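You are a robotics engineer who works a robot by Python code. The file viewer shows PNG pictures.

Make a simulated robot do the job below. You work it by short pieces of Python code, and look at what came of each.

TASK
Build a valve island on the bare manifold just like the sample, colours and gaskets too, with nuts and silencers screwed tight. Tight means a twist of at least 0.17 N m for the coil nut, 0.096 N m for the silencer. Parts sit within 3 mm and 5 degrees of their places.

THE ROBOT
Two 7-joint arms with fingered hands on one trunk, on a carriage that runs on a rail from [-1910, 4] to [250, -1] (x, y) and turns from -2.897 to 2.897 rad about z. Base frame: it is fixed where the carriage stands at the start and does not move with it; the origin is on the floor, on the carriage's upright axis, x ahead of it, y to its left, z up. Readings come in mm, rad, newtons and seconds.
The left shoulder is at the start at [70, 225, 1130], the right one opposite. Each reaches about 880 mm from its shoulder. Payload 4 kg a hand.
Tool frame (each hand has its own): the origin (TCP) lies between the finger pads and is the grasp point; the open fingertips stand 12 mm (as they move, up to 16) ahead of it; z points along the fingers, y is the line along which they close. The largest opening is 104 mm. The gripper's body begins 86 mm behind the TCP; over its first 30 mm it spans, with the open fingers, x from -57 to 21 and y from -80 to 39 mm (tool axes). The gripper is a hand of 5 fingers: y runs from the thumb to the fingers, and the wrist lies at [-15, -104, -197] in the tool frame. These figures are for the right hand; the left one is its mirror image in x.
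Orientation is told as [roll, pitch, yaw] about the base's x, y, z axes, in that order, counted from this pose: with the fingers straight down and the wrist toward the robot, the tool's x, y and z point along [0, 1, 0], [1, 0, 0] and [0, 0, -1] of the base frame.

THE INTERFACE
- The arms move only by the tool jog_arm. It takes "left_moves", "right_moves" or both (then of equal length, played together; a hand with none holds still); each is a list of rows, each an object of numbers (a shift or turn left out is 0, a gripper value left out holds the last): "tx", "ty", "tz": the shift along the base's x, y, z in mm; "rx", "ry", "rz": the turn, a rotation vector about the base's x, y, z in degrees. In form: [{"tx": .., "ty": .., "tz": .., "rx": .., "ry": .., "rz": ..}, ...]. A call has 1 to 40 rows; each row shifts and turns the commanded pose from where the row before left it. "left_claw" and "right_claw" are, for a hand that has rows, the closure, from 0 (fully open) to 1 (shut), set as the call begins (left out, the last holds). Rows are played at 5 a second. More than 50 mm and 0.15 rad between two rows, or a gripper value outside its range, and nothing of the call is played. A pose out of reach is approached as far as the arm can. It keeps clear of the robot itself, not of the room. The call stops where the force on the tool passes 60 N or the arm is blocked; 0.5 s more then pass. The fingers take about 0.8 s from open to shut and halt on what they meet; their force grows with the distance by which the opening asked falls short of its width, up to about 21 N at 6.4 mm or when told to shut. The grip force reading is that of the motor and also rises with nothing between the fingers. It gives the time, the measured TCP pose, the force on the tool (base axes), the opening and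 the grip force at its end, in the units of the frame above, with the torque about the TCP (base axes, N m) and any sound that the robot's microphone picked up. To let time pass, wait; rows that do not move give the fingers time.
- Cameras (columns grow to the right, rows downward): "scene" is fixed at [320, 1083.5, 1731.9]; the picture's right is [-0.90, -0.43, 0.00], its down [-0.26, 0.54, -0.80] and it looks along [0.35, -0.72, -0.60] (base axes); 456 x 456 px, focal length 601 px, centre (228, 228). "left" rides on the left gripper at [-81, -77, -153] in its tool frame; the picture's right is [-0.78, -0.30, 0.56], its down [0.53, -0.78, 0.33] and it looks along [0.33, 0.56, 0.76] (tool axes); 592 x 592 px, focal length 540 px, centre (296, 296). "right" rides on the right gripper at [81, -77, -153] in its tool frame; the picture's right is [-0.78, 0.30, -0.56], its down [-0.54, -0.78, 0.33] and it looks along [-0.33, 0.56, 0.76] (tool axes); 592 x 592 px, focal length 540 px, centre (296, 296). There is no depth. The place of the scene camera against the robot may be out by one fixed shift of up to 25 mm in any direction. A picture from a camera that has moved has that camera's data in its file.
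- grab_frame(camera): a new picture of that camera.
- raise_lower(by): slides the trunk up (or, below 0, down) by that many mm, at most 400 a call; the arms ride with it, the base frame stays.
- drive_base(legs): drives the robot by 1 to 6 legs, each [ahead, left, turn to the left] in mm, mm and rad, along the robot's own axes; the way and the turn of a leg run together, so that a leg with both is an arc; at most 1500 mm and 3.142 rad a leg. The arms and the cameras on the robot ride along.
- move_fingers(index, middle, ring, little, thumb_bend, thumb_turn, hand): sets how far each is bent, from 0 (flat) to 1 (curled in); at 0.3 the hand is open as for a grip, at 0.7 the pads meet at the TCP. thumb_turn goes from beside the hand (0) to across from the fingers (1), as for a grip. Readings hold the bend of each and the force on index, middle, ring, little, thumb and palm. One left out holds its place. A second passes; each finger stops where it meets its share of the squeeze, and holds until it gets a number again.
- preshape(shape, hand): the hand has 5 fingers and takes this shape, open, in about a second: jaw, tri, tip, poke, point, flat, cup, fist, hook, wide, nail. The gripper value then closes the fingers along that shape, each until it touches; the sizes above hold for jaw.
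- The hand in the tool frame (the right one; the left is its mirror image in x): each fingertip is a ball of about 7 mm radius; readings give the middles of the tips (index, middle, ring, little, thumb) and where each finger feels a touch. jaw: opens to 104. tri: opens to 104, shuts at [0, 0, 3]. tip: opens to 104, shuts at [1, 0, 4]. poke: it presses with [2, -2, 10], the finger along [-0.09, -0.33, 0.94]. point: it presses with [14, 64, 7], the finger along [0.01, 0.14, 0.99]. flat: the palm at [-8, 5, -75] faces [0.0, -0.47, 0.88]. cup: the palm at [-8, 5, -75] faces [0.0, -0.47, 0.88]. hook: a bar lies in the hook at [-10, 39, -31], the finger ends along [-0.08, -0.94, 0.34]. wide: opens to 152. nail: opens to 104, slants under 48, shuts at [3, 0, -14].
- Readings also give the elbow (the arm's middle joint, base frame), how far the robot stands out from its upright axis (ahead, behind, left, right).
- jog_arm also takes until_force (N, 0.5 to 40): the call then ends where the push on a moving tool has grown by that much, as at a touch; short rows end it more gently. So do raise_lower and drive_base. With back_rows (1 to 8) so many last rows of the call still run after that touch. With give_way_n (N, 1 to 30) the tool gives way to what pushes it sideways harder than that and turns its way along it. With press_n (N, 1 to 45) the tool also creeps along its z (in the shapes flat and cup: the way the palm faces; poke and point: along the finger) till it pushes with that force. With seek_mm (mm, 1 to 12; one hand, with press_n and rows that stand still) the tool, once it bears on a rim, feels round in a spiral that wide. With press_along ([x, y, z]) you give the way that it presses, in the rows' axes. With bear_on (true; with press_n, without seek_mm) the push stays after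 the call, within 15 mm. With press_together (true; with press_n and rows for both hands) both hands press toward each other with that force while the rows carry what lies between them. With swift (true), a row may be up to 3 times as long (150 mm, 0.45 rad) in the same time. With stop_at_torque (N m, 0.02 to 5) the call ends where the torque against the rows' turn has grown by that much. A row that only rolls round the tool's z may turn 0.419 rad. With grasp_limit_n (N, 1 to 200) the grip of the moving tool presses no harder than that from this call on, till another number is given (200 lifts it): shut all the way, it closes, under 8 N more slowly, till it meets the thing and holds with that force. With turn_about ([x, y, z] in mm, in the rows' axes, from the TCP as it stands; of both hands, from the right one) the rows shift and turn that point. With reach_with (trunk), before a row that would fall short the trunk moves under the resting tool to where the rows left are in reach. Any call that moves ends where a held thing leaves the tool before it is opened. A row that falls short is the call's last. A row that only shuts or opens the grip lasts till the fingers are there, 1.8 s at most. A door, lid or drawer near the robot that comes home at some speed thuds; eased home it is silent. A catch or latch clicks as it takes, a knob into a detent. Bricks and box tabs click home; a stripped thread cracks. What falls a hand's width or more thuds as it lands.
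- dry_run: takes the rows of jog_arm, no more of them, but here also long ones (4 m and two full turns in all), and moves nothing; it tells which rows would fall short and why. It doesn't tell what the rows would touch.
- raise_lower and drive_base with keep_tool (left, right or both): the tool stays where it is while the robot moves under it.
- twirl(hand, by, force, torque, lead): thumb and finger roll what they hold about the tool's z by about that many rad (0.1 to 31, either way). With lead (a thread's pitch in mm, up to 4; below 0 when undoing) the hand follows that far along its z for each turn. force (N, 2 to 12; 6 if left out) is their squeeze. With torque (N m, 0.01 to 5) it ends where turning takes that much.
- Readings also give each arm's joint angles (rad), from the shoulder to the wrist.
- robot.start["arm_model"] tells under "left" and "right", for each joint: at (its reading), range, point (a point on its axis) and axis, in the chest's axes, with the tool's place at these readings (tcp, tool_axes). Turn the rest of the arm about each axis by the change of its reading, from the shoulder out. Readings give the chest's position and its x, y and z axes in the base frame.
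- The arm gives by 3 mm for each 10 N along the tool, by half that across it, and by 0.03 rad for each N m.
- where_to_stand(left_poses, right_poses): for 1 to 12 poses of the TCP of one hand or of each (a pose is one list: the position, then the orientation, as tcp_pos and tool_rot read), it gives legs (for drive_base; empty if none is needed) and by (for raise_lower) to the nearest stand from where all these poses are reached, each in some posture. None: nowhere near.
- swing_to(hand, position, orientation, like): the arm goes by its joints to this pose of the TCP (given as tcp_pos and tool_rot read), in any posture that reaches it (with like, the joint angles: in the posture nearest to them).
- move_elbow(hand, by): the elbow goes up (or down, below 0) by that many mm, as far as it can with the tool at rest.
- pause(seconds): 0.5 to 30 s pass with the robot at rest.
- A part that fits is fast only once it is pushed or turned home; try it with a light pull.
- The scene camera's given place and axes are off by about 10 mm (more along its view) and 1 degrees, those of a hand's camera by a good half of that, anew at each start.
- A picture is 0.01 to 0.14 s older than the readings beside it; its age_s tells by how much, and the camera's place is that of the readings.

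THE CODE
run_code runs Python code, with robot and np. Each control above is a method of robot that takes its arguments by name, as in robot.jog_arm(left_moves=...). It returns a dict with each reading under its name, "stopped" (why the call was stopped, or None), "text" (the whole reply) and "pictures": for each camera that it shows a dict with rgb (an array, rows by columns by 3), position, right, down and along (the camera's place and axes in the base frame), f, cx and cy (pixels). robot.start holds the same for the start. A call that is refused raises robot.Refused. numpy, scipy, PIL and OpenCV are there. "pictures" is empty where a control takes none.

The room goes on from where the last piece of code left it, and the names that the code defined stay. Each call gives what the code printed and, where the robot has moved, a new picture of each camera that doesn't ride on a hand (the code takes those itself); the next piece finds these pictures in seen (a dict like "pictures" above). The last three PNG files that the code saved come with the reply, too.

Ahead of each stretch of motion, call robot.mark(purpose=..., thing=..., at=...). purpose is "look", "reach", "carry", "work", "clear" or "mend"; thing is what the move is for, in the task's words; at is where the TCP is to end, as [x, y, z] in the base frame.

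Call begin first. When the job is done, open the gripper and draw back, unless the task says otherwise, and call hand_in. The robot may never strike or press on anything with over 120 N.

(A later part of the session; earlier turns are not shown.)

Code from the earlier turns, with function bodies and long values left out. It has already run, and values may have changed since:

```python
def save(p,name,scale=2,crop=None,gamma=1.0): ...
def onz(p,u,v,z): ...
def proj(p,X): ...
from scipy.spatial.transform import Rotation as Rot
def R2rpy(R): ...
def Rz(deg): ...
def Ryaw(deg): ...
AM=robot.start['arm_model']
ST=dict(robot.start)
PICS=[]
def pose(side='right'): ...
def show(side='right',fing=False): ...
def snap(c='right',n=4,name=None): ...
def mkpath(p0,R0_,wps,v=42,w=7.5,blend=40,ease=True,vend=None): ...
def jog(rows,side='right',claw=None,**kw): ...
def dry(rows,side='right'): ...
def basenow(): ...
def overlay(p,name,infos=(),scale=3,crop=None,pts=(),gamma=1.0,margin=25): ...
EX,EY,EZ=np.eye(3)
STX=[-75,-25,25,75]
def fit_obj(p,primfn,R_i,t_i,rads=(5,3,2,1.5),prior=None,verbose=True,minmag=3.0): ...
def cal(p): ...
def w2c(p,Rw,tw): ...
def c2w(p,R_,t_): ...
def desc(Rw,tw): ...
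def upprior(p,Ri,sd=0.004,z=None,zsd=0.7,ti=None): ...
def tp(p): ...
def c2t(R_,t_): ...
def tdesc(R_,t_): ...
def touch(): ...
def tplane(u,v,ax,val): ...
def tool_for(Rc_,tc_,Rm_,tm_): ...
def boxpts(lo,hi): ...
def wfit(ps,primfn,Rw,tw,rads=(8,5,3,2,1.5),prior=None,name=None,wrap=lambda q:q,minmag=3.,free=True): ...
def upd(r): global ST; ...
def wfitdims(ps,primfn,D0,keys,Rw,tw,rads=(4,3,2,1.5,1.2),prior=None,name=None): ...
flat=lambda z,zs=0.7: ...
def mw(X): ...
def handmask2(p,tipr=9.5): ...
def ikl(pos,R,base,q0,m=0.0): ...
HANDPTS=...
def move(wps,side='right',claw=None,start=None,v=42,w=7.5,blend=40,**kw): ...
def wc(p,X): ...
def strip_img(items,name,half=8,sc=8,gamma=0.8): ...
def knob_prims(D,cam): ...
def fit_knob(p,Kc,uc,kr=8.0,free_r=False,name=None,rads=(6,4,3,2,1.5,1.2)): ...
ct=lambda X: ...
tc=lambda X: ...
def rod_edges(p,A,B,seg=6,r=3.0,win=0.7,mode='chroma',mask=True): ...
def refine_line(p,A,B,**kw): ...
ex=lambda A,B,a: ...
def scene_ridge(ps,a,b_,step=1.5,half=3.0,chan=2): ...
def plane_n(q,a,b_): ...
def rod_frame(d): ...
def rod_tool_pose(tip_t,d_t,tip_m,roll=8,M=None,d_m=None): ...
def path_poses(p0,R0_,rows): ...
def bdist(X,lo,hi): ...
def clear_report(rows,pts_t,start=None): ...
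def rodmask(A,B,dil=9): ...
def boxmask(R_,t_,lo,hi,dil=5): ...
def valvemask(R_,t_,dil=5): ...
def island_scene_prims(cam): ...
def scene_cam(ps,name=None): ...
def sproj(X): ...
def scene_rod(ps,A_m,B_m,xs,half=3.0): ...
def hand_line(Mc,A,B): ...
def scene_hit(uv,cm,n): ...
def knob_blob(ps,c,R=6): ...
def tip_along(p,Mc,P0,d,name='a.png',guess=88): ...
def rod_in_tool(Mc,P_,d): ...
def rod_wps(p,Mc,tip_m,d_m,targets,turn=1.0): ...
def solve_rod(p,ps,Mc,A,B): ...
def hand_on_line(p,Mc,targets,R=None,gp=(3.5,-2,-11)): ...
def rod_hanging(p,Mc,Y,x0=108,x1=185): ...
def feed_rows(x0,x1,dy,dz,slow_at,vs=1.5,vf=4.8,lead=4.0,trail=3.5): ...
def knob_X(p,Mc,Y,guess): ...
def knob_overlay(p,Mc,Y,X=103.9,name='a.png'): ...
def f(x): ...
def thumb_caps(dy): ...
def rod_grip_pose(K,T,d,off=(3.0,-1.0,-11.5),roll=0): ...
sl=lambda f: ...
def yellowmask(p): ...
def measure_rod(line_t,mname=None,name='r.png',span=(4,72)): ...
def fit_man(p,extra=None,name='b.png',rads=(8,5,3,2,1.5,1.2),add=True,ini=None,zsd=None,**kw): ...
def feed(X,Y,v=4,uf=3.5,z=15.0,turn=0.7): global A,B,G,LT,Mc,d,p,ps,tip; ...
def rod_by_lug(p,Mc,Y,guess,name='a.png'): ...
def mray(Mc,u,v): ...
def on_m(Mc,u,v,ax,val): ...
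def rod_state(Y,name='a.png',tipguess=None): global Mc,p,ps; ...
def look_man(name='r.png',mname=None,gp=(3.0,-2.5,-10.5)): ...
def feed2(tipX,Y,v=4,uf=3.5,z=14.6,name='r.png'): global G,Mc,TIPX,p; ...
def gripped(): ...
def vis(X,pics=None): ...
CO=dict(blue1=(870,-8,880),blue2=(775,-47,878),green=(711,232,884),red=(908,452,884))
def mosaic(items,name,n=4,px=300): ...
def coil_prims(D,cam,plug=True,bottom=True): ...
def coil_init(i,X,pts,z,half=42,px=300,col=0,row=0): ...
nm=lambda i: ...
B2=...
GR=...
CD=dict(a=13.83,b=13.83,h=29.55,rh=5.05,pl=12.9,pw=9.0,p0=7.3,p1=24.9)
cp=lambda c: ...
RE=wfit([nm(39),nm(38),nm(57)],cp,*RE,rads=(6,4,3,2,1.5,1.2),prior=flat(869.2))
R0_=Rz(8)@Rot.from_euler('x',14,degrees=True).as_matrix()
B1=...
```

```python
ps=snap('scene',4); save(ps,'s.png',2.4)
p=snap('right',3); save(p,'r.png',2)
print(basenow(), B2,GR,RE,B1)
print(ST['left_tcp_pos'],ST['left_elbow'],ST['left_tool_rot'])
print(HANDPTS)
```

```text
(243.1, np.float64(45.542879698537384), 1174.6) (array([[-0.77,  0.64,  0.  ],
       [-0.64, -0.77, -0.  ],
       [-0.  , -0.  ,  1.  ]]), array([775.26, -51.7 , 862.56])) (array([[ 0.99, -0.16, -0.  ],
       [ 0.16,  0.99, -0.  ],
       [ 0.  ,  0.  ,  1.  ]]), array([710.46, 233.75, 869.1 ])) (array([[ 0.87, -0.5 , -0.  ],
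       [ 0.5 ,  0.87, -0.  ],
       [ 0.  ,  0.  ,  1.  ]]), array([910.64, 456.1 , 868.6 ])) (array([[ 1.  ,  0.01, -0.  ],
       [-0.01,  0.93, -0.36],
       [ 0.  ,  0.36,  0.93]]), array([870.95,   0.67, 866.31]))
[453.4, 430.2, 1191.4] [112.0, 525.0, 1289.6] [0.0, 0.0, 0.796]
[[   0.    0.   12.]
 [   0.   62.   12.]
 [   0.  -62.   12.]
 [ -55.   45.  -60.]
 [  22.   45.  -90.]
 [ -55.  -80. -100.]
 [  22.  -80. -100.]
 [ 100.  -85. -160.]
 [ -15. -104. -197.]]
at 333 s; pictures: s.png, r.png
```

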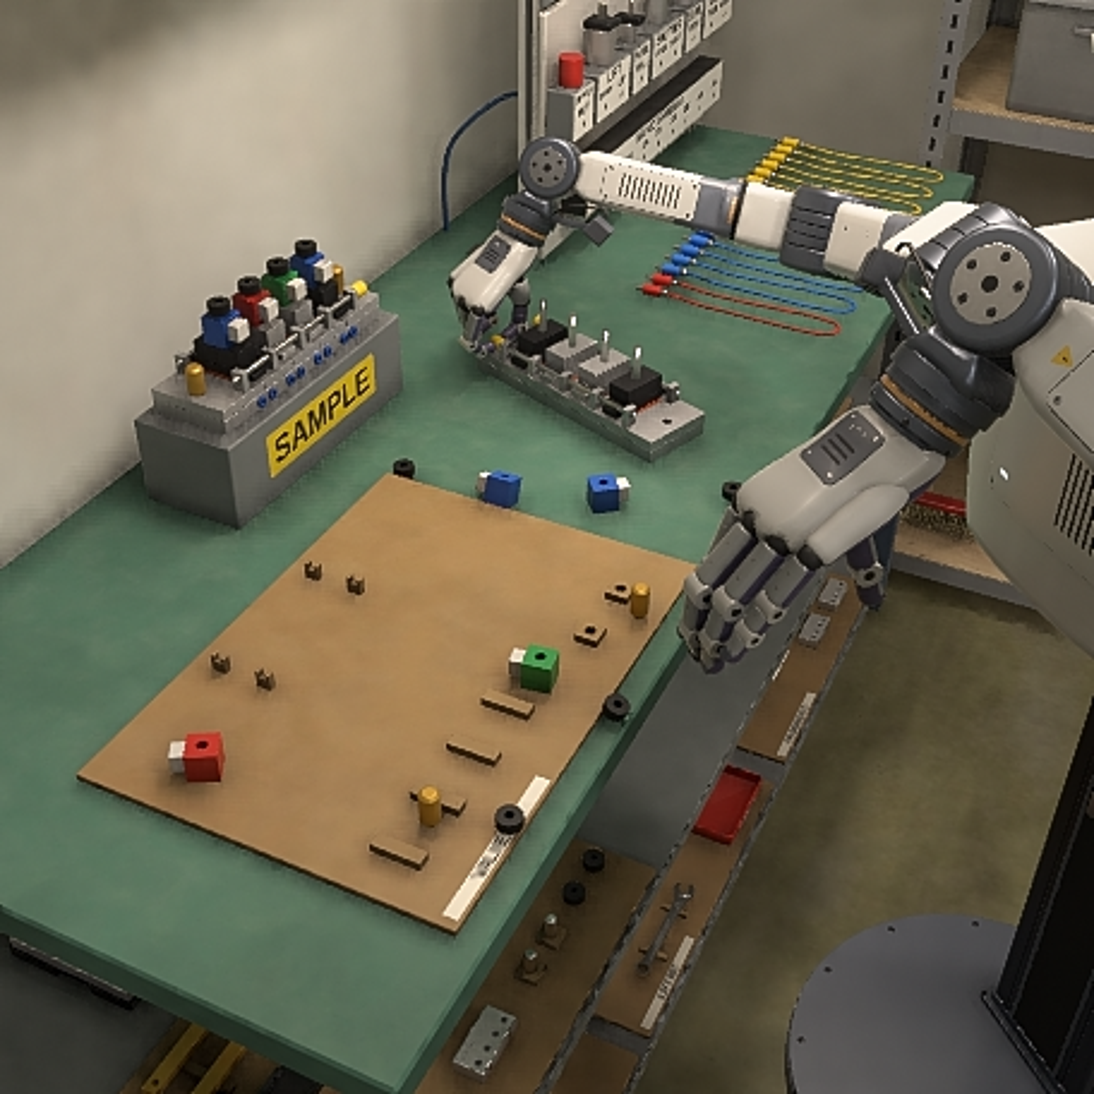

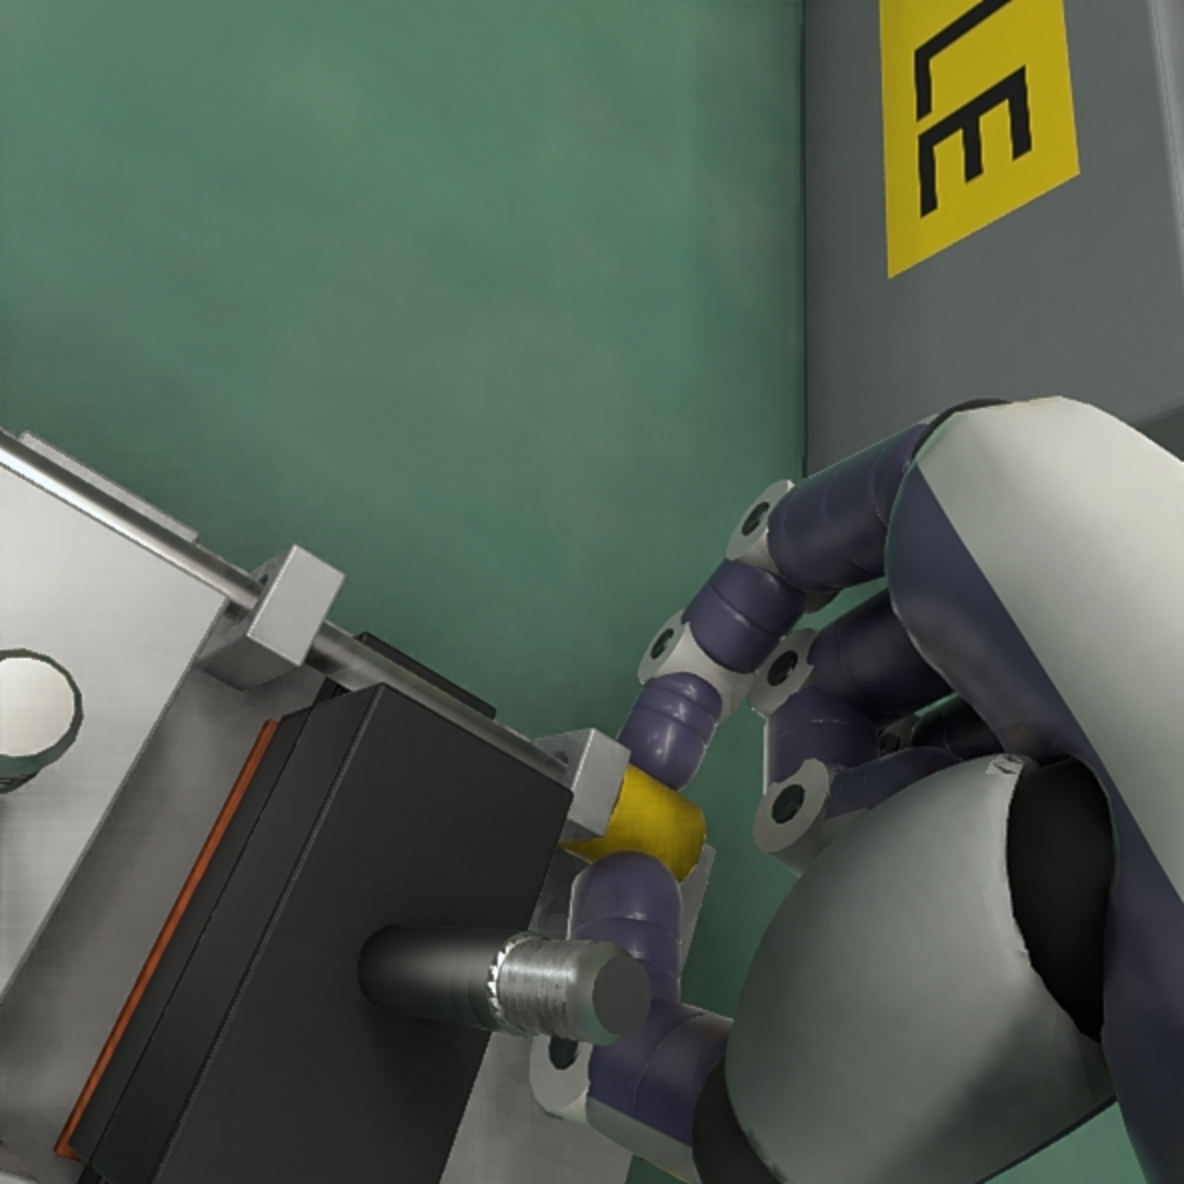

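```python
def coil_grip(C,mode,depth=8.0):
    # mode 'side': tool y along coil +y ; 'plug': thumb on plug
    R,t=C; zt=-R[:,2]
    yt=R[:,1] if mode=='side' else -R[:,0]
    xt=np.cross(yt,zt); Rt=np.stack([xt,yt,zt],1)
    if mode=='side': c=t+R@[0,0,CD['h']-depth]
    else: c=t+R@[CD['pl']/2,0,17.]
    return c-Rt@[0,-1.0 if False else 0,3.3],Rt
q0=np.array(ST['right_joint angles'])
print('range',np.round(AM['right']['range'],2).tolist())
for cz in (1175,1215,1246):
  for h in (35,45.5):
    b=(243,h,cz); q=q0
    P1,R1=coil_grip(B1,'side')
    out=[]
    for P_,R_ in [(pose()[0]+[5,0,100],pose()[1]),(P1-R1[:,2]*70,R1),(P1,R1)]:
        q,e,el=ikl(P_,R_,b,q); out.append((np.round(q,2).tolist(),e,np.round(el).tolist()))
    print(cz,h); [print('   ',o) for o in out]
print(P1,np.degrees(R2rpy(R1)))
qp=np.array([-0.35,1.14,0.77,1.22,1.48,-1.40,-1.03])
for cz in (1175,1246,1290):
  for h in (10,20,27,35,45):
    b=(243,h,cz); 
    o=[]
    for i in (3,0):
        q=qp
        for y in (67,40,10,-20):
            q,e,el=ikl(mw((STX[i],0,75)),Ryaw(y),b,q)
        o.append((np.round(q,2).tolist(),e,np.round(el).tolist()))
    print(cz,h,*o)
```

```text
range [[-1.15, 2.97], [-0.4, 2.57], [-2.57, 2.57], [0.03, 2.51], [-2.86, 2.86], [-2.01, 2.01], [-3.0, 3.0]]
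1175 35
    ([0.54, 1.17, 0.1, 1.18, 1.36, -1.62, -0.92], np.float64(0.0), [679.0, -353.0, 1074.0])
    ([0.19, 0.79, 0.35, 1.71, 1.63, -1.52, -0.88], np.float64(0.0), [623.0, -310.0, 949.0])
    ([0.16, 0.7, 0.28, 1.65, 1.55, -1.44, -0.99], np.float64(0.0), [607.0, -293.0, 925.0])
1175 45.5
    ([-0.49, 1.29, 0.97, 1.24, 1.57, -1.52, -0.94], np.float64(0.0), [670.0, -359.0, 1100.0])
    ([-0.36, 0.94, 0.75, 1.78, 1.85, -1.35, -0.94], np.float64(0.0), [618.0, -343.0, 993.0])
    ([-0.31, 0.87, 0.58, 1.73, 1.78, -1.25, -1.04], np.float64(0.0), [610.0, -329.0, 969.0])
1215 35
    ([0.43, 1.15, 0.13, 1.19, 1.38, -1.53, -0.94], np.float64(0.0), [669.0, -357.0, 1100.0])
    ([0.12, 0.79, 0.32, 1.67, 1.64, -1.44, -0.97], np.float64(0.0), [609.0, -318.0, 984.0])
    ([0.12, 0.7, 0.24, 1.59, 1.56, -1.36, -1.09], np.float64(0.0), [597.0, -298.0, 962.0])
1215 45.5
    ([-0.51, 1.25, 0.91, 1.24, 1.58, -1.43, -0.97], np.float64(0.0), [662.0, -362.0, 1128.0])
    ([-0.37, 0.9, 0.69, 1.74, 1.84, -1.3, -1.03], np.float64(0.0), [607.0, -342.0, 1022.0])
    ([-0.3, 0.83, 0.52, 1.67, 1.77, -1.22, -1.13], np.float64(0.0), [602.0, -324.0, 998.0])
1246 35
    ([0.37, 1.12, 0.14, 1.18, 1.37, -1.48, -0.97], np.float64(0.0), [664.0, -356.0, 1119.0])
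    ([0.09, 0.77, 0.3, 1.64, 1.63, -1.4, -1.04], np.float64(0.0), [600.0, -319.0, 1008.0])
    ([0.1, 0.68, 0.21, 1.54, 1.57, -1.33, -1.16], np.float64(0.0), [591.0, -296.0, 987.0])
1246 45.5
    ([-0.5, 1.22, 0.84, 1.23, 1.59, -1.37, -1.0], np.float64(0.0), [658.0, -362.0, 1150.0])
    ([-0.38, 0.87, 0.64, 1.71, 1.83, -1.27, -1.1], np.float64(0.0), [600.0, -340.0, 1046.0])
    ([-0.29, 0.8, 0.47, 1.62, 1.76, -1.19, -1.2], np.float64(0.0), [597.0, -318.0, 1021.0])
[870.85  -8.28 889.49] [ -0.04 -21.11  89.51]
1175 10 ([0.76, 0.37, -0.05, 1.57, 0.07, -1.74, 0.43], np.float64(0.0), [603.0, -290.0, 960.0]) ([0.58, 0.64, -0.31, 2.13, 0.36, -2.01, 0.91], np.float64(0.0), [551.0, -376.0, 955.0])
1175 20 ([0.59, 0.62, 0.08, 1.71, 0.22, -1.79, 0.51], np.float64(0.0), [613.0, -316.0, 956.0]) ([0.33, 0.85, -0.03, 2.26, 0.47, -2.0, 1.0], np.float64(0.0), [559.0, -395.0, 968.0])
1175 27 ([0.38, 0.82, 0.22, 1.79, 0.38, -1.77, 0.63], np.float64(0.0), [614.0, -346.0, 969.0]) ([-0.04, 1.08, 0.27, 2.33, 0.66, -1.88, 1.17], np.float64(0.0), [557.0, -432.0, 1018.0])
1175 35 ([-0.18, 1.13, 0.55, 1.86, 0.68, -1.61, 0.88], np.float64(0.0), [601.0, -404.0, 1037.0]) ([-0.3, 0.88, 0.68, 2.4, 0.58, -1.96, 0.98], np.float64(0.0), [547.0, -392.0, 973.0])
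1175 45 ([-0.33, 0.88, 0.99, 1.91, 0.55, -1.73, 0.63], np.float64(0.0), [605.0, -342.0, 979.0]) ([-0.44, 0.65, 1.06, 2.44, 0.54, -2.0, 0.76], np.float64(0.0), [536.0, -337.0, 936.0])
1246 10 ([0.63, 0.3, 0.02, 1.54, -0.01, -1.59, 0.4], np.float64(0.0), [574.0, -272.0, 996.0]) ([0.34, 0.35, -0.1, 2.1, 0.01, -1.87, 0.61], np.float64(0.0), [493.0, -301.0, 950.0])
1246 20 ([0.45, 0.51, 0.16, 1.68, 0.12, -1.64, 0.47], np.float64(0.0), [582.0, -295.0, 989.0]) ([0.13, 0.59, 0.07, 2.22, 0.19, -1.87, 0.79], np.float64(0.0), [505.0, -348.0, 970.0])
1246 27 ([0.27, 0.67, 0.29, 1.76, 0.25, -1.64, 0.56], np.float64(0.0), [584.0, -321.0, 997.0]) ([-0.08, 0.69, 0.29, 2.29, 0.29, -1.84, 0.88], np.float64(0.0), [506.0, -367.0, 987.0])
1246 35 ([-0.07, 0.85, 0.51, 1.83, 0.43, -1.58, 0.71], np.float64(0.0), [580.0, -357.0, 1027.0]) ([-0.26, 0.56, 0.6, 2.36, 0.27, -1.84, 0.74], np.float64(0.0), [494.0, -333.0, 970.0])
1246 45 ([-0.29, 0.72, 0.91, 1.88, 0.41, -1.59, 0.57], np.float64(0.0), [577.0, -317.0, 1007.0]) ([-0.37, 0.39, 0.95, 2.4, 0.29, -1.82, 0.57], np.float64(0.0), [481.0, -282.0, 954.0])
1290 10 ([0.57, 0.24, 0.07, 1.5, -0.06, -1.49, 0.37], np.float64(0.0), [557.0, -257.0, 1023.0]) ([0.24, 0.25, -0.04, 2.05, -0.09, -1.73, 0.54], np.float64(0.0), [461.0, -274.0, 974.0])
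1290 20 ([0.4, 0.43, 0.21, 1.64, 0.05, -1.53, 0.43], np.float64(0.0), [564.0, -278.0, 1014.0]) ([0.05, 0.43, 0.13, 2.17, 0.05, -1.75, 0.66], np.float64(0.0), [469.0, -310.0, 983.0])
1290 27 ([0.23, 0.56, 0.33, 1.72, 0.16, -1.54, 0.51], np.float64(0.0), [566.0, -298.0, 1018.0]) ([-0.11, 0.49, 0.32, 2.24, 0.12, -1.73, 0.72], np.float64(0.0), [469.0, -323.0, 993.0])
1290 35 ([-0.04, 0.69, 0.52, 1.79, 0.3, -1.51, 0.61], np.float64(0.0), [565.0, -325.0, 1035.0]) ([-0.25, 0.38, 0.59, 2.3, 0.13, -1.71, 0.61], np.float64(0.0), [460.0, -291.0, 984.0])
1290 45 ([-0.25, 0.62, 0.88, 1.84, 0.33, -1.5, 0.52], np.float64(0.0), [561.0, -297.0, 1027.0]) ([-0.33, 0.23, 0.92, 2.35, 0.17, -1.68, 0.46], np.float64(0.0), [450.0, -243.0, 977.0])
at 333 s; pictures: none, as the robot has not moved
```

```python
p0,_=pose()
robot.mark(purpose='clear',thing='tie rod',at=[float(p0[0]),float(p0[1]),float(p0[2]+90)])
r=jog([{}],claw=0.74); show(fing=True); touch()
if ST['right_finger forces'][0]<1 and ST['right_finger forces'][4]<1:
    r=upd(robot.raise_lower(by=90,until_force=8)) if False else upd(robot.raise_lower(by=90))
    show(fing=True); print(basenow())
    p=snap('right',4); save(p,'r.png',2)
```

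```text
t=334.1 stop=None pos=[1001.2, -238.8, 891.4] rpy=[-4.81, 5.21, 66.58] F=[-0.5, -1.1, -1.2] T=[-0.01, 0.01, -0.01] w=27.6 gf=0.0
  tips=[[3.4, 21.3, -13.3], [-8.9, -4.6, -48.0], [-24.6, -7.2, -56.0], [-36.8, -7.8, -62.8], [1.8, -22.5, -15.4]] ff=[0.1, 0.0, 0.0, 0.0, 0.1, 0.0] bend=[0.71, 0.93, 0.96, 0.97, 0.5, 1.0] q=[-0.51, 1.18, 0.799, 1.25, 1.583, -1.314, -1.014] elbow=[650.6, -363.7, 1066.7]
  touch None
t=335.8 stop=None pos=[1001.3, -238.9, 979.5] rpy=[-4.81, 5.1, 66.58] F=[-0.3, 0.6, -0.3] T=[0.01, 0.02, 0.02] w=27.2 gf=0.0
  tips=[[3.4, 21.3, -13.3], [-9.0, -3.8, -46.3], [-24.4, -7.0, -55.8], [-37.6, -7.6, -62.5], [1.8, -22.5, -15.4]] ff=[0.1, 0.0, 0.0, 0.0, 0.1, 0.0] bend=[0.71, 0.93, 0.95, 0.97, 0.5, 1.0] q=[-0.517, 1.182, 0.803, 1.25, 1.587, -1.312, -1.014] elbow=[650.3, -362.4, 1156.0]
(243.5, np.float64(45.54696946898181), 1263.7)
at 336 s; pictures: scene, r.png
```

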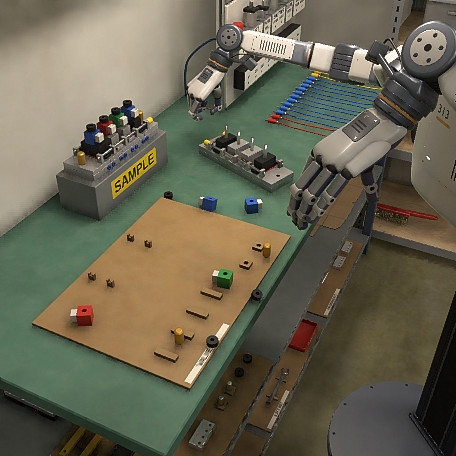

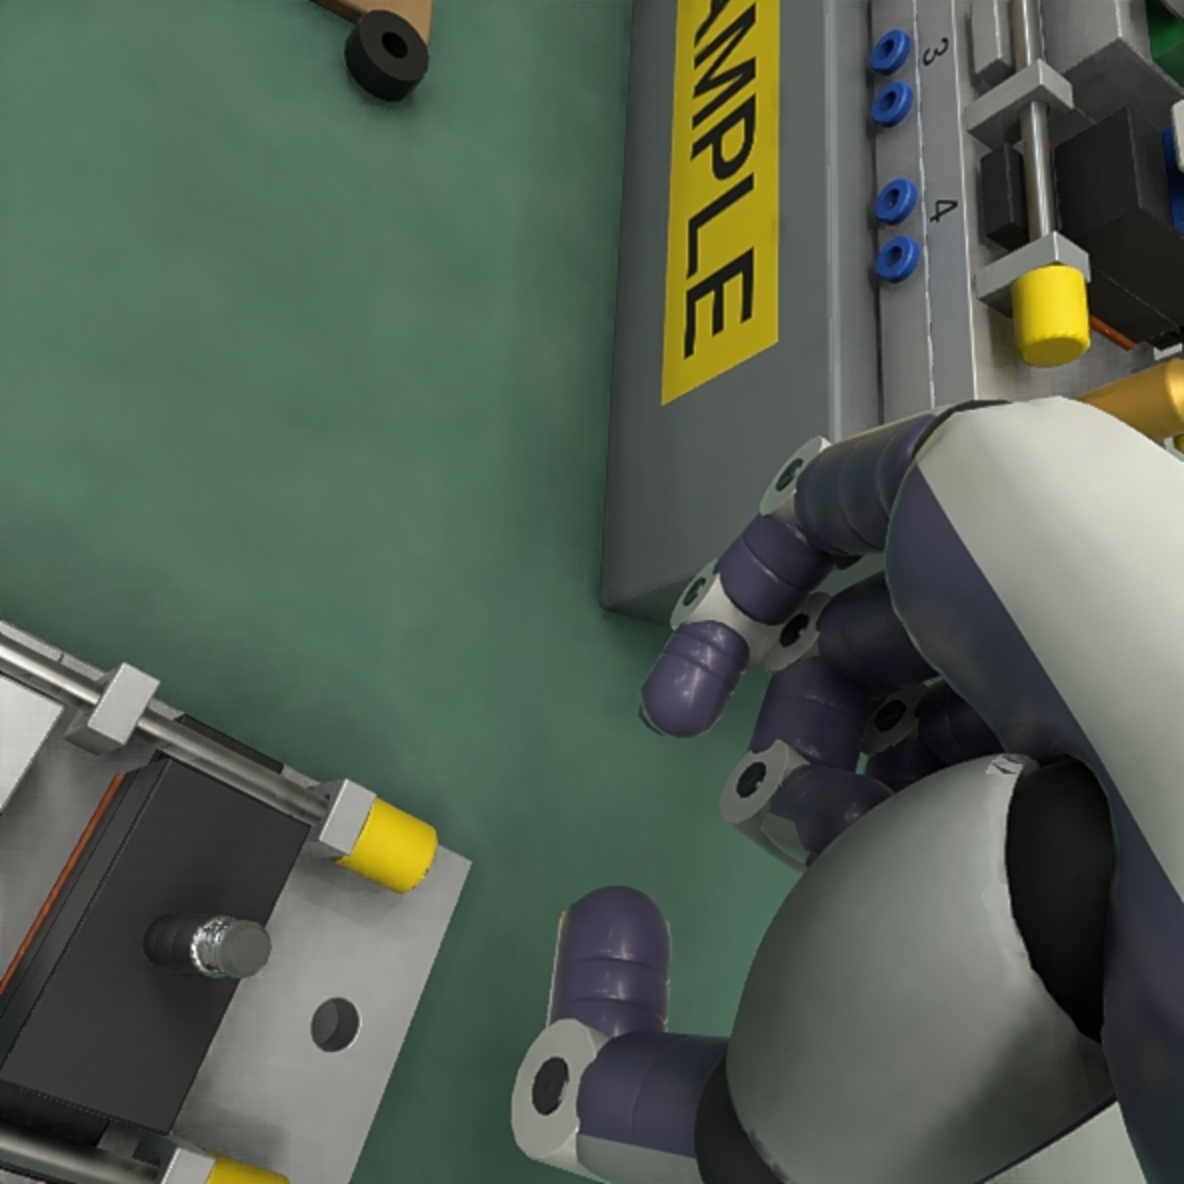

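```python
P1,R1=coil_grip(B1,'side')
pre=P1-R1[:,2]*70
robot.mark(purpose='reach',thing='blue coil',at=[float(v) for v in P1])
move([((960,-150,990),Ryaw(75)),(pre,R1)])
r=upd(robot.preshape(shape='tri',hand='right')); show(fing=True)
p=snap('right',4); p['mask']=handmask2(p); save(p,'r.png',2)
def fit_coil(p,Ri,ti,rads=(6,4,3,2,1.5,1.2),name='a.png',up=None,prior=None,**kw):
    R_,t_,sd,inf=fit_obj(p,lambda c:coil_prims(CD,c,**kw),Ri,ti,rads=rads,prior=prior if up is None else upprior(p,Ri,up),minmag=2.5)
    print(' coil',desc(*c2w(p,R_,t_)),sd[:3],np.degrees(sd[3:])); print('  ',tdesc(R_,t_))
    if name: overlay(p,name,inf,gamma=0.8)
    return R_,t_
Cc=fit_coil(p,*w2c(p,*B1))
```

```text
t=337.8 stop=None pos=[868.3, -34.4, 955.7] rpy=[-0.11, -21.03, 89.61] F=[-0.4, 0.1, 0.3] T=[0.04, 0.0, 0.02] w=27.2 gf=0.1
   q [-0.394, 0.864, 0.611, 1.688, 1.833, -1.232, -1.148] elbow [598.9, -342.0, 1063.1] miss [-2.29 -0.91  0.9 ]
t=338.7 stop=None pos=[868.8, -34.6, 956.0] rpy=[-0.23, -21.03, 89.61] F=[-0.7, -0.5, 0.0] T=[0.0, -0.01, 0.0] w=96.6 gf=0.0
  tips=[[6.8, 52.9, 4.9], [-8.4, 51.1, 4.8], [-24.4, -7.0, -55.8], [-37.6, -7.6, -62.5], [2.0, -58.0, 2.1]] ff=[0.0, 0.0, 0.1, 0.1, 0.1, 0.0] bend=[0.33, 0.36, 0.95, 0.97, 0.32, 0.97] q=[-0.394, 0.864, 0.611, 1.688, 1.833, -1.234, -1.148] elbow=[597.1, -342.1, 1062.6]
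  view 149 n 101 / 106 med 0.144 inl 0.96
 coil pos=[869.86, -1.15, 867.12] yaw=-0.59 up=[-0.21, -20.22] [0.1  0.09 0.25] [0.13 0.12 0.1 ]
   tool pos=[-0.43, -1.09, 95.12] xaxis=[-1.0, -0.002, 0.002] zaxis=[-0.002, 0.006, -1.0]
at 339 s; pictures: scene, r.png, a.png
```

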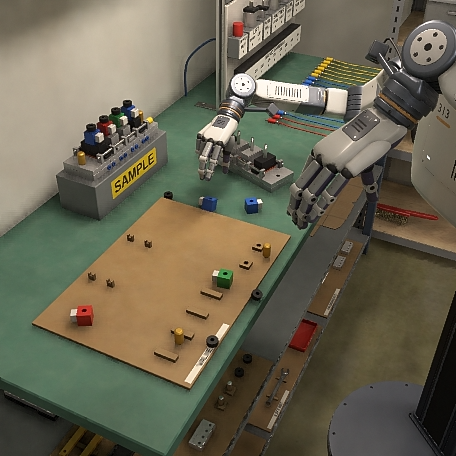

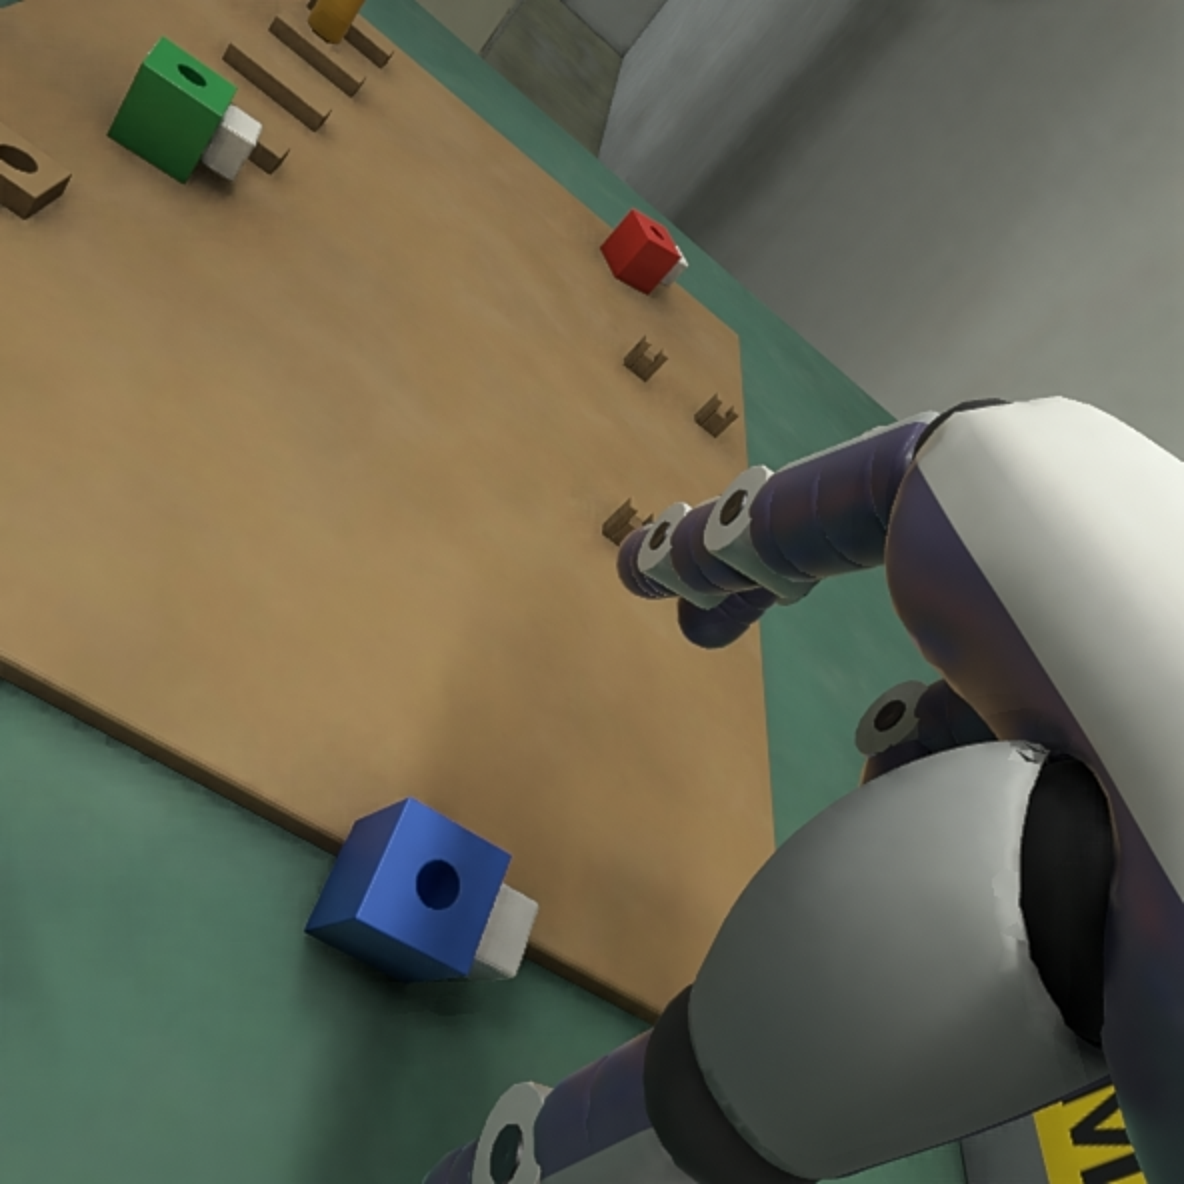

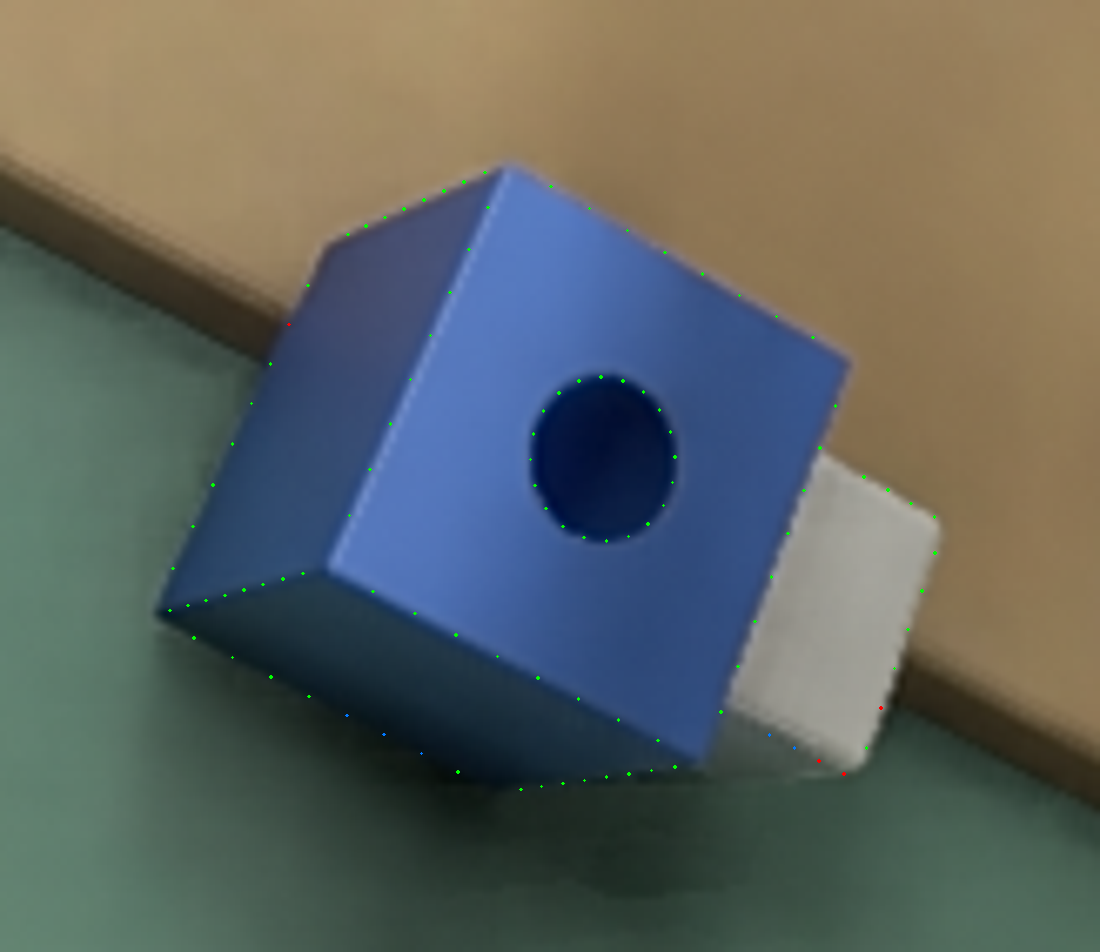

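```python
def coil_grip(C,mode,depth=8.5):
    R,t=C; zt=-R[:,2]
    yt=R[:,1] if mode=='side' else -R[:,0]
    xt=np.cross(yt,zt); Rt=np.stack([xt,yt,zt],1)
    if mode=='side': c=t+R@[0,0,CD['h']-depth]
    else: c=t+R@[CD['pl']/2,0,17.]
    return c-Rt@[-0.3,-0.5,3.3],Rt
def grip_coil(p,Cw,mode,thing,claw,lim=12):
    tg,Rg=coil_grip(Cw,mode)
    robot.mark(purpose='reach',thing=thing,at=[float(v) for v in tg])
    move([(tg-Rg[:,2]*22,Rg),(tg,None)],start=tp(p),v=20,blend=12,claw=claw); show(fing=True); touch()
    assert not ST['stopped'] and not ST.get('right_touch')
    r=jog([{}]*4,claw=1.0,grasp_limit_n=lim); show(fing=True); touch()
    p=snap('right',3); p['mask']=handmask2(p); Cc=fit_coil(p,*w2c(p,*Cw),rads=(8,6,4,3,2,1.5,1.2)); return p,Cc
B1=c2w(p,*Cc)
p,Cc=grip_coil(p,B1,'side','blue coil',0.56); save(p,'r.png',2)
```

```text
t=340.4 stop=None pos=[871.3, -7.0, 889.8] rpy=[0.34, -20.86, 89.44] F=[0.7, -0.5, 0.8] T=[0.0, -0.03, 0.02] w=43.7 gf=0.0
   q [-0.29, 0.799, 0.431, 1.58, 1.772, -1.164, -1.244] elbow [596.9, -317.2, 1039.4] miss [ 1.82  2.27 -0.28]
t=340.4 stop=None pos=[871.3, -7.0, 889.8] rpy=[0.34, -20.86, 89.44] F=[0.7, -0.5, 0.8] T=[0.0, -0.03, 0.02] w=43.7 gf=0.0
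  tips=[[8.3, 29.1, 3.9], [-9.2, 28.7, 3.8], [-25.3, -6.8, -56.3], [-36.6, -8.5, -61.7], [0.0, -29.5, 2.6]] ff=[0.0, 0.1, 0.0, 0.0, 0.0, 0.1] bend=[0.53, 0.53, 0.95, 0.96, 0.53, 1.0] q=[-0.29, 0.799, 0.431, 1.58, 1.772, -1.164, -1.244] elbow=[596.9, -317.2, 1039.4]
  touch None
t=342.3 stop=None pos=[871.4, -7.1, 889.6] rpy=[0.34, -20.86, 89.44] F=[0.2, -0.8, -1.7] T=[0.0, 0.01, 0.02] w=24.3 gf=12.1
  tips=[[8.4, 18.6, 3.8], [-9.3, 19.3, 3.2], [-24.8, -7.2, -62.6], [-36.2, -6.1, -67.6], [0.8, -19.0, 3.1]] ff=[5.2, 4.8, 0.0, 0.1, 10.3, 0.0] bend=[0.61, 0.61, 1.0, 1.0, 0.61, 1.0] q=[-0.29, 0.799, 0.431, 1.58, 1.772, -1.164, -1.244] elbow=[596.9, -317.2, 1039.4]
  touch [[8.3, 13.6, 3.9], [-9.2, 13.8, 2.9], None, None, [-0.3, -13.8, 3.1]]
  view 150 n 66 / 106 med 0.143 inl 0.97
 coil pos=[870.79, 0.24, 866.59] yaw=-0.81 up=[0.24, -19.87] [0.11 0.11 0.19] [0.15 0.1  0.1 ]
   tool pos=[0.01, -1.24, 24.1] xaxis=[-1.0, -0.007, 0.002] zaxis=[-0.002, 0.009, -1.0]
at 342 s; pictures: scene, a.png, r.png
```

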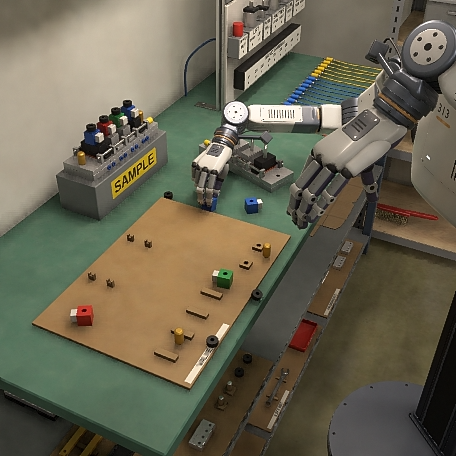

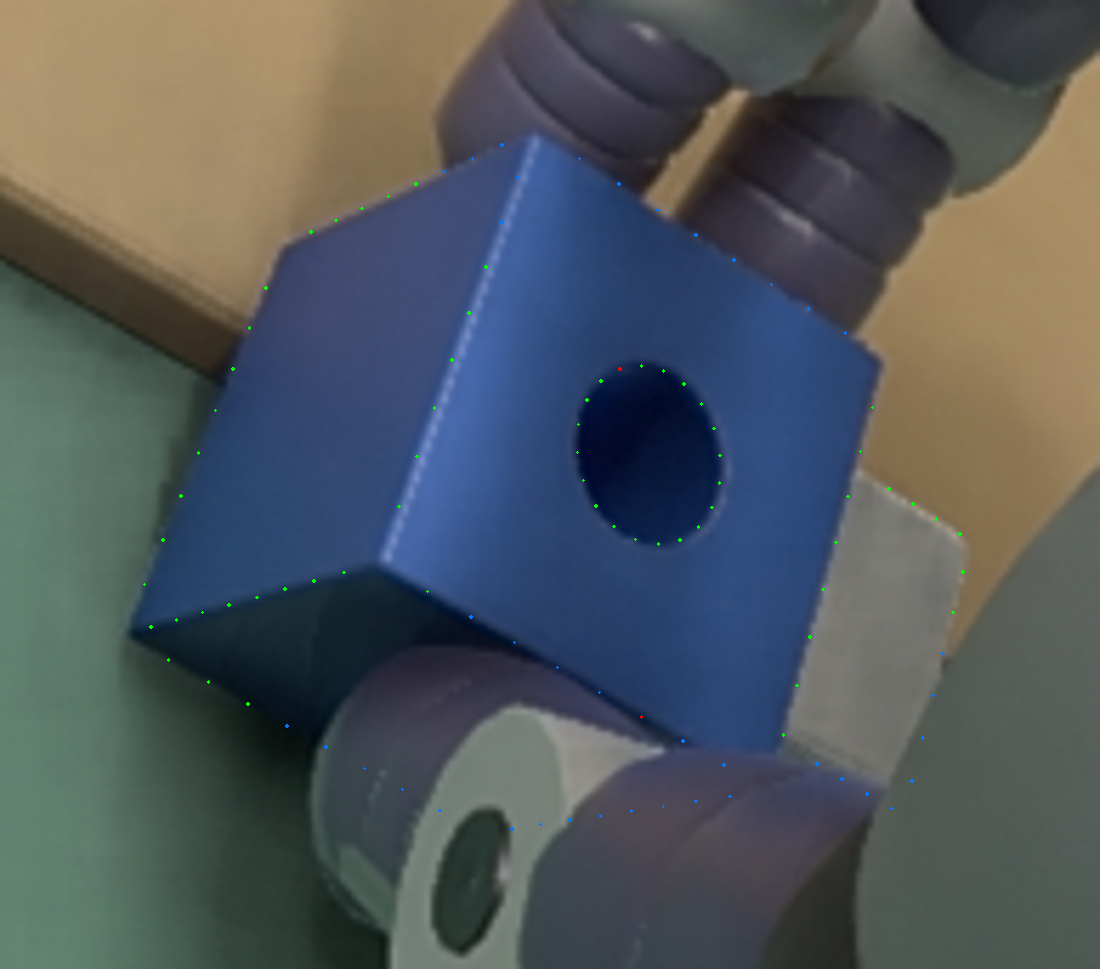

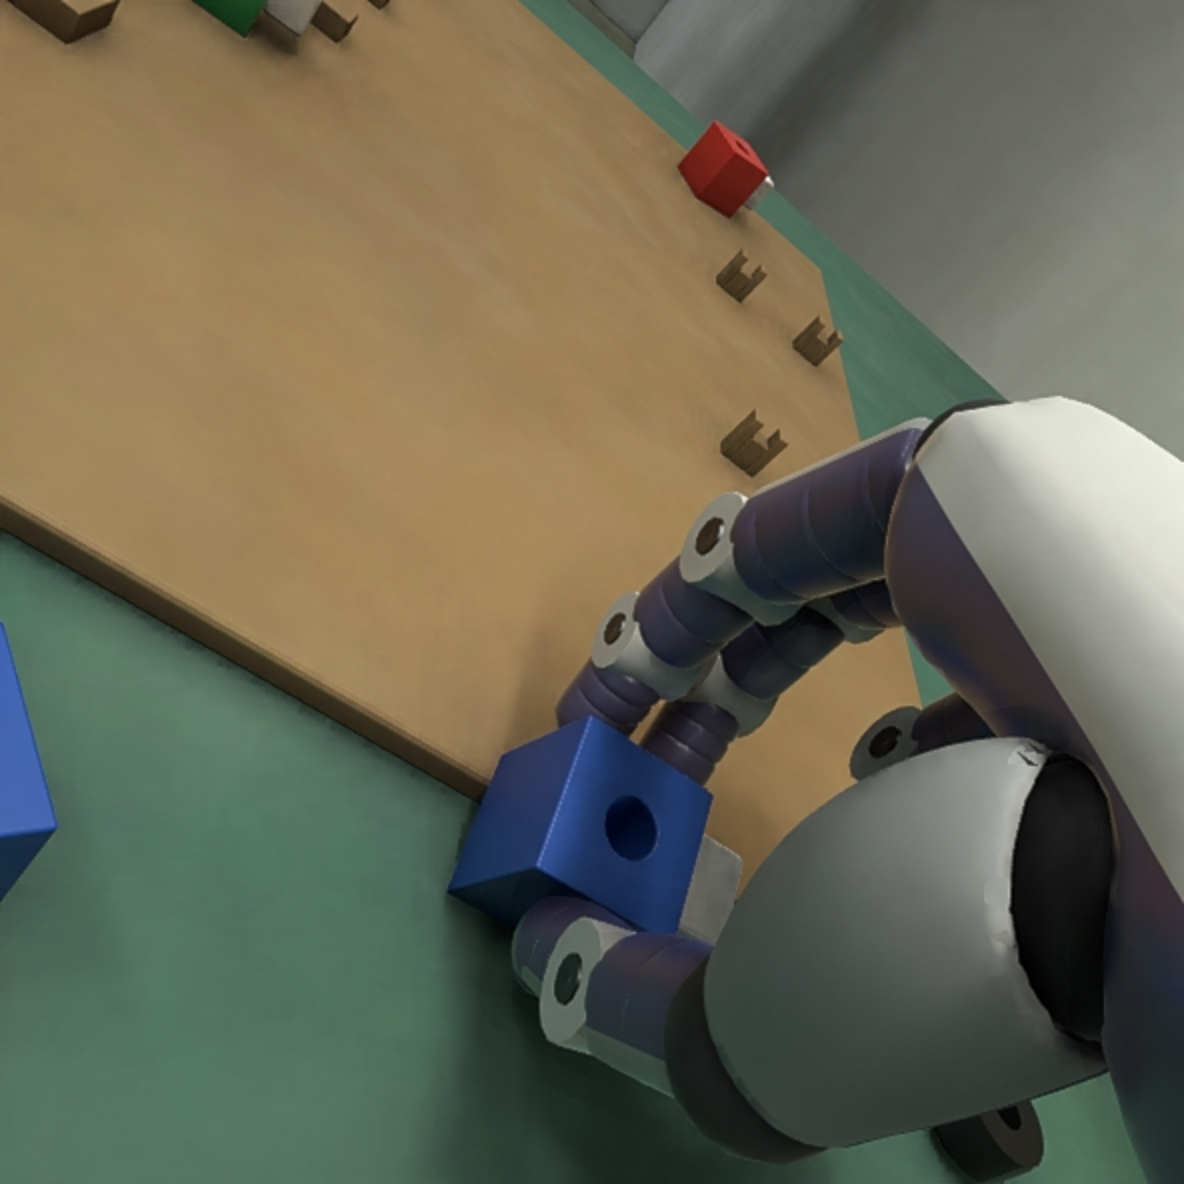

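```python
RC=Rz(-90)
pt,Rt=tool_for(*Cc,RC,(75,0,88)); print(pt,np.degrees(R2rpy(Rt)))
p0,R0_=pose()
wps=[(p0+[0,-4,30],None),((890,-70,1000),Ryaw(55)),(pt+[0,0,12],Rt),(pt,None)]
rows=mkpath(p0,R0_,wps); print(len(rows)); d=dry(rows); print(d['text'][:600])
coilpts=lambda Cc:[c2t(*Cc)[0]@np.array([x,y,z])+c2t(*Cc)[1] for x in(-14,14,27) for y in(-14,14) for z in (0,30)]
clear_report(rows,coilpts(Cc))
```

```text
[ 949.39 -260.09 1003.2 ] [ -0.13  -0.53 -19.6 ]
18
every row is in reach
right fingertips at the last pose, as now bent (base frame): [[969.0, -260.0, 1000.0], [964.0, -276.0, 1001.0], [934.0, -282.0, 1066.0], [930.0, -292.0, 1072.0], [931.0, -255.0, 1001.0]]
[871.  -9. 902.] [-0.3   0.81  0.45  1.6   1.78 -1.17 -1.22] 0.0 [ 600. -321. 1043.] held: sample 184 man 145 zmin 874 | hand: sample 156 man 68 | arm: man 81
[873. -17. 928.] [-0.36  0.85  0.52  1.69  1.74 -1.16 -1.08] 0.0 [ 599. -333. 1055.] held: sample 182 man 138 zmin 900 | hand: sample 152 man 87 | arm: man 109
[877. -28. 943.] [-0.42  0.87  0.58  1.77  1.65 -1.12 -0.89] 0.0 [ 596. -345. 1066.] held: sample 177 man 132 zmin 915 | hand: sample 145 man 99 | arm: man 131
[880. -39. 957.] [-0.46  0.9   0.64  1.83  1.55 -1.11 -0.7 ] 0.0 [ 596. -354. 1077.] held: sample 173 man 128 zmin 930 | hand: sample 139 man 110 | arm: man 151
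[884. -50. 972.] [-0.5   0.93  0.69  1.89  1.44 -1.14 -0.51] 0.0 [ 598. -360. 1088.] held: sample 169 man 118 zmin 946 | hand: sample 133 man 121 | arm: man 171
[887. -60. 987.] [-0.52  0.96  0.73  1.94  1.35 -1.18 -0.33] 0.0 [ 603. -364. 1098.] held: sample 166 man 110 zmin 962 | hand: sample 127 man 133 | arm: man 190
[891. -72. 999.] [-0.54  0.99  0.77  1.97  1.27 -1.24 -0.18] 0.0 [ 608. -367. 1106.] held: sample 163 man 102 zmin 975 | hand: sample 121 man 145 | arm: man 204
[ 897.  -91. 1002.] [-0.55  0.95  0.81  1.99  1.19 -1.26 -0.08] 0.0 [ 598. -369. 1101.] held: sample 158 man 88 zmin 977 | hand: sample 116 man 142 | arm: man 207
[ 902. -110. 1003.] [-0.57  0.92  0.86  2.    1.12 -1.28  0.02] 0.0 [ 589. -370. 1095.] held: sample 153 man 76 zmin 979 | hand: sample 111 man 139 | arm: man 209
[ 908. -128. 1005.] [-0.58  0.9   0.89  2.01  1.05 -1.31  0.11] 0.0 [ 582. -371. 1091.] held: sample 149 man 66 zmin 980 | hand: sample 108 man 139 | arm: man 210
[ 914. -147. 1006.] [-0.58  0.88  0.92  2.01  0.97 -1.33  0.21] 0.0 [ 576. -371. 1087.] held: sample 146 man 60 zmin 982 | hand: sample 106 man 129 | arm: man 212
[ 920. -166. 1008.] [-0.58  0.86  0.94  2.01  0.9  -1.36  0.3 ] 0.0 [ 573. -370. 1084.] held: sample 145 man 46 zmin 983 | hand: sample 111 man 117 | arm: man 214
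[ 926. -185. 1009.] [-0.58  0.86  0.96  2.    0.84 -1.4   0.39] 0.0 [ 571. -370. 1082.] held: sample 145 man 33 zmin 985 | hand: sample 122 man 109 | arm: man 215
[ 932. -204. 1011.] [-0.57  0.85  0.97  1.98  0.77 -1.43  0.48] 0.0 [ 571. -369. 1081.] held: sample 141 man 23 zmin 987 | hand: sample 115 man 108 | arm: man 216
[ 938. -222. 1012.] [-0.56  0.85  0.98  1.97  0.7  -1.47  0.57] 0.0 [ 573. -368. 1080.] held: sample 139 man 22 zmin 988 | hand: sample 113 man 111 | arm: man 217
[ 943. -241. 1014.] [-0.55  0.86  0.98  1.94  0.65 -1.51  0.66] 0.0 [ 576. -366. 1080.] held: sample 140 man 23 zmin 990 | hand: sample 118 man 117 | arm: man 217
[ 949. -258. 1011.] [-0.54  0.86  0.98  1.91  0.59 -1.54  0.73] 0.0 [ 578. -365. 1080.] held: sample 144 man 22 zmin 987 | hand: sample 127 man 122 | arm: man 215
[ 949. -260. 1003.] [-0.53  0.85  0.96  1.9   0.57 -1.53  0.75] 0.0 [ 576. -364. 1078.] held: sample 145 man 16 zmin 979 | hand: sample 126 man 117 | arm: man 210
at 342 s; pictures: scene
```

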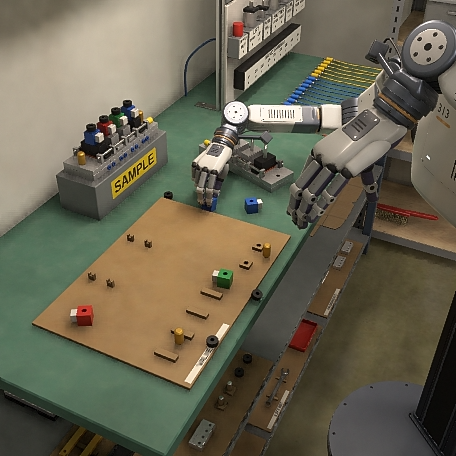

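```python
robot.mark(purpose='carry',thing='blue coil',at=[float(v) for v in pt])
move(wps); touch(); print(basenow())
p=snap('right',4); p['mask']=handmask2(p); save(p,'r.png',2)
Cc=fit_coil(p,*Cc,rads=(4,3,2,1.5,1.2))
```

```text
t=346.5 stop=None pos=[950.1, -264.6, 1003.6] rpy=[-0.29, -0.34, -19.65] F=[-0.2, 0.1, -1.1] T=[0.0, 0.04, 0.02] w=24.3 gf=11.3
   q [-0.616, 0.895, 0.979, 1.888, 0.618, -1.489, 0.798] elbow [574.3, -378.3, 1096.9] miss [ 0.71 -4.51  0.4 ]
  touch [[8.0, 13.9, 4.7], [-9.6, 13.2, 3.3], None, None, [0.0, -14.1, 2.4]]
(244.2, np.float64(45.54696946898181), 1264.9)
  view 151 n 68 / 106 med 0.18 inl 0.93
 coil pos=[949.54, -264.35, 980.05] yaw=-109.70 up=[0.37, 0.0] [0.1  0.11 0.19] [0.14 0.1  0.14]
   tool pos=[-0.08, -1.27, 24.29] xaxis=[-1.0, 0.0, 0.002] zaxis=[-0.002, 0.012, -1.0]
at 346 s; pictures: scene, r.png, a.png
```

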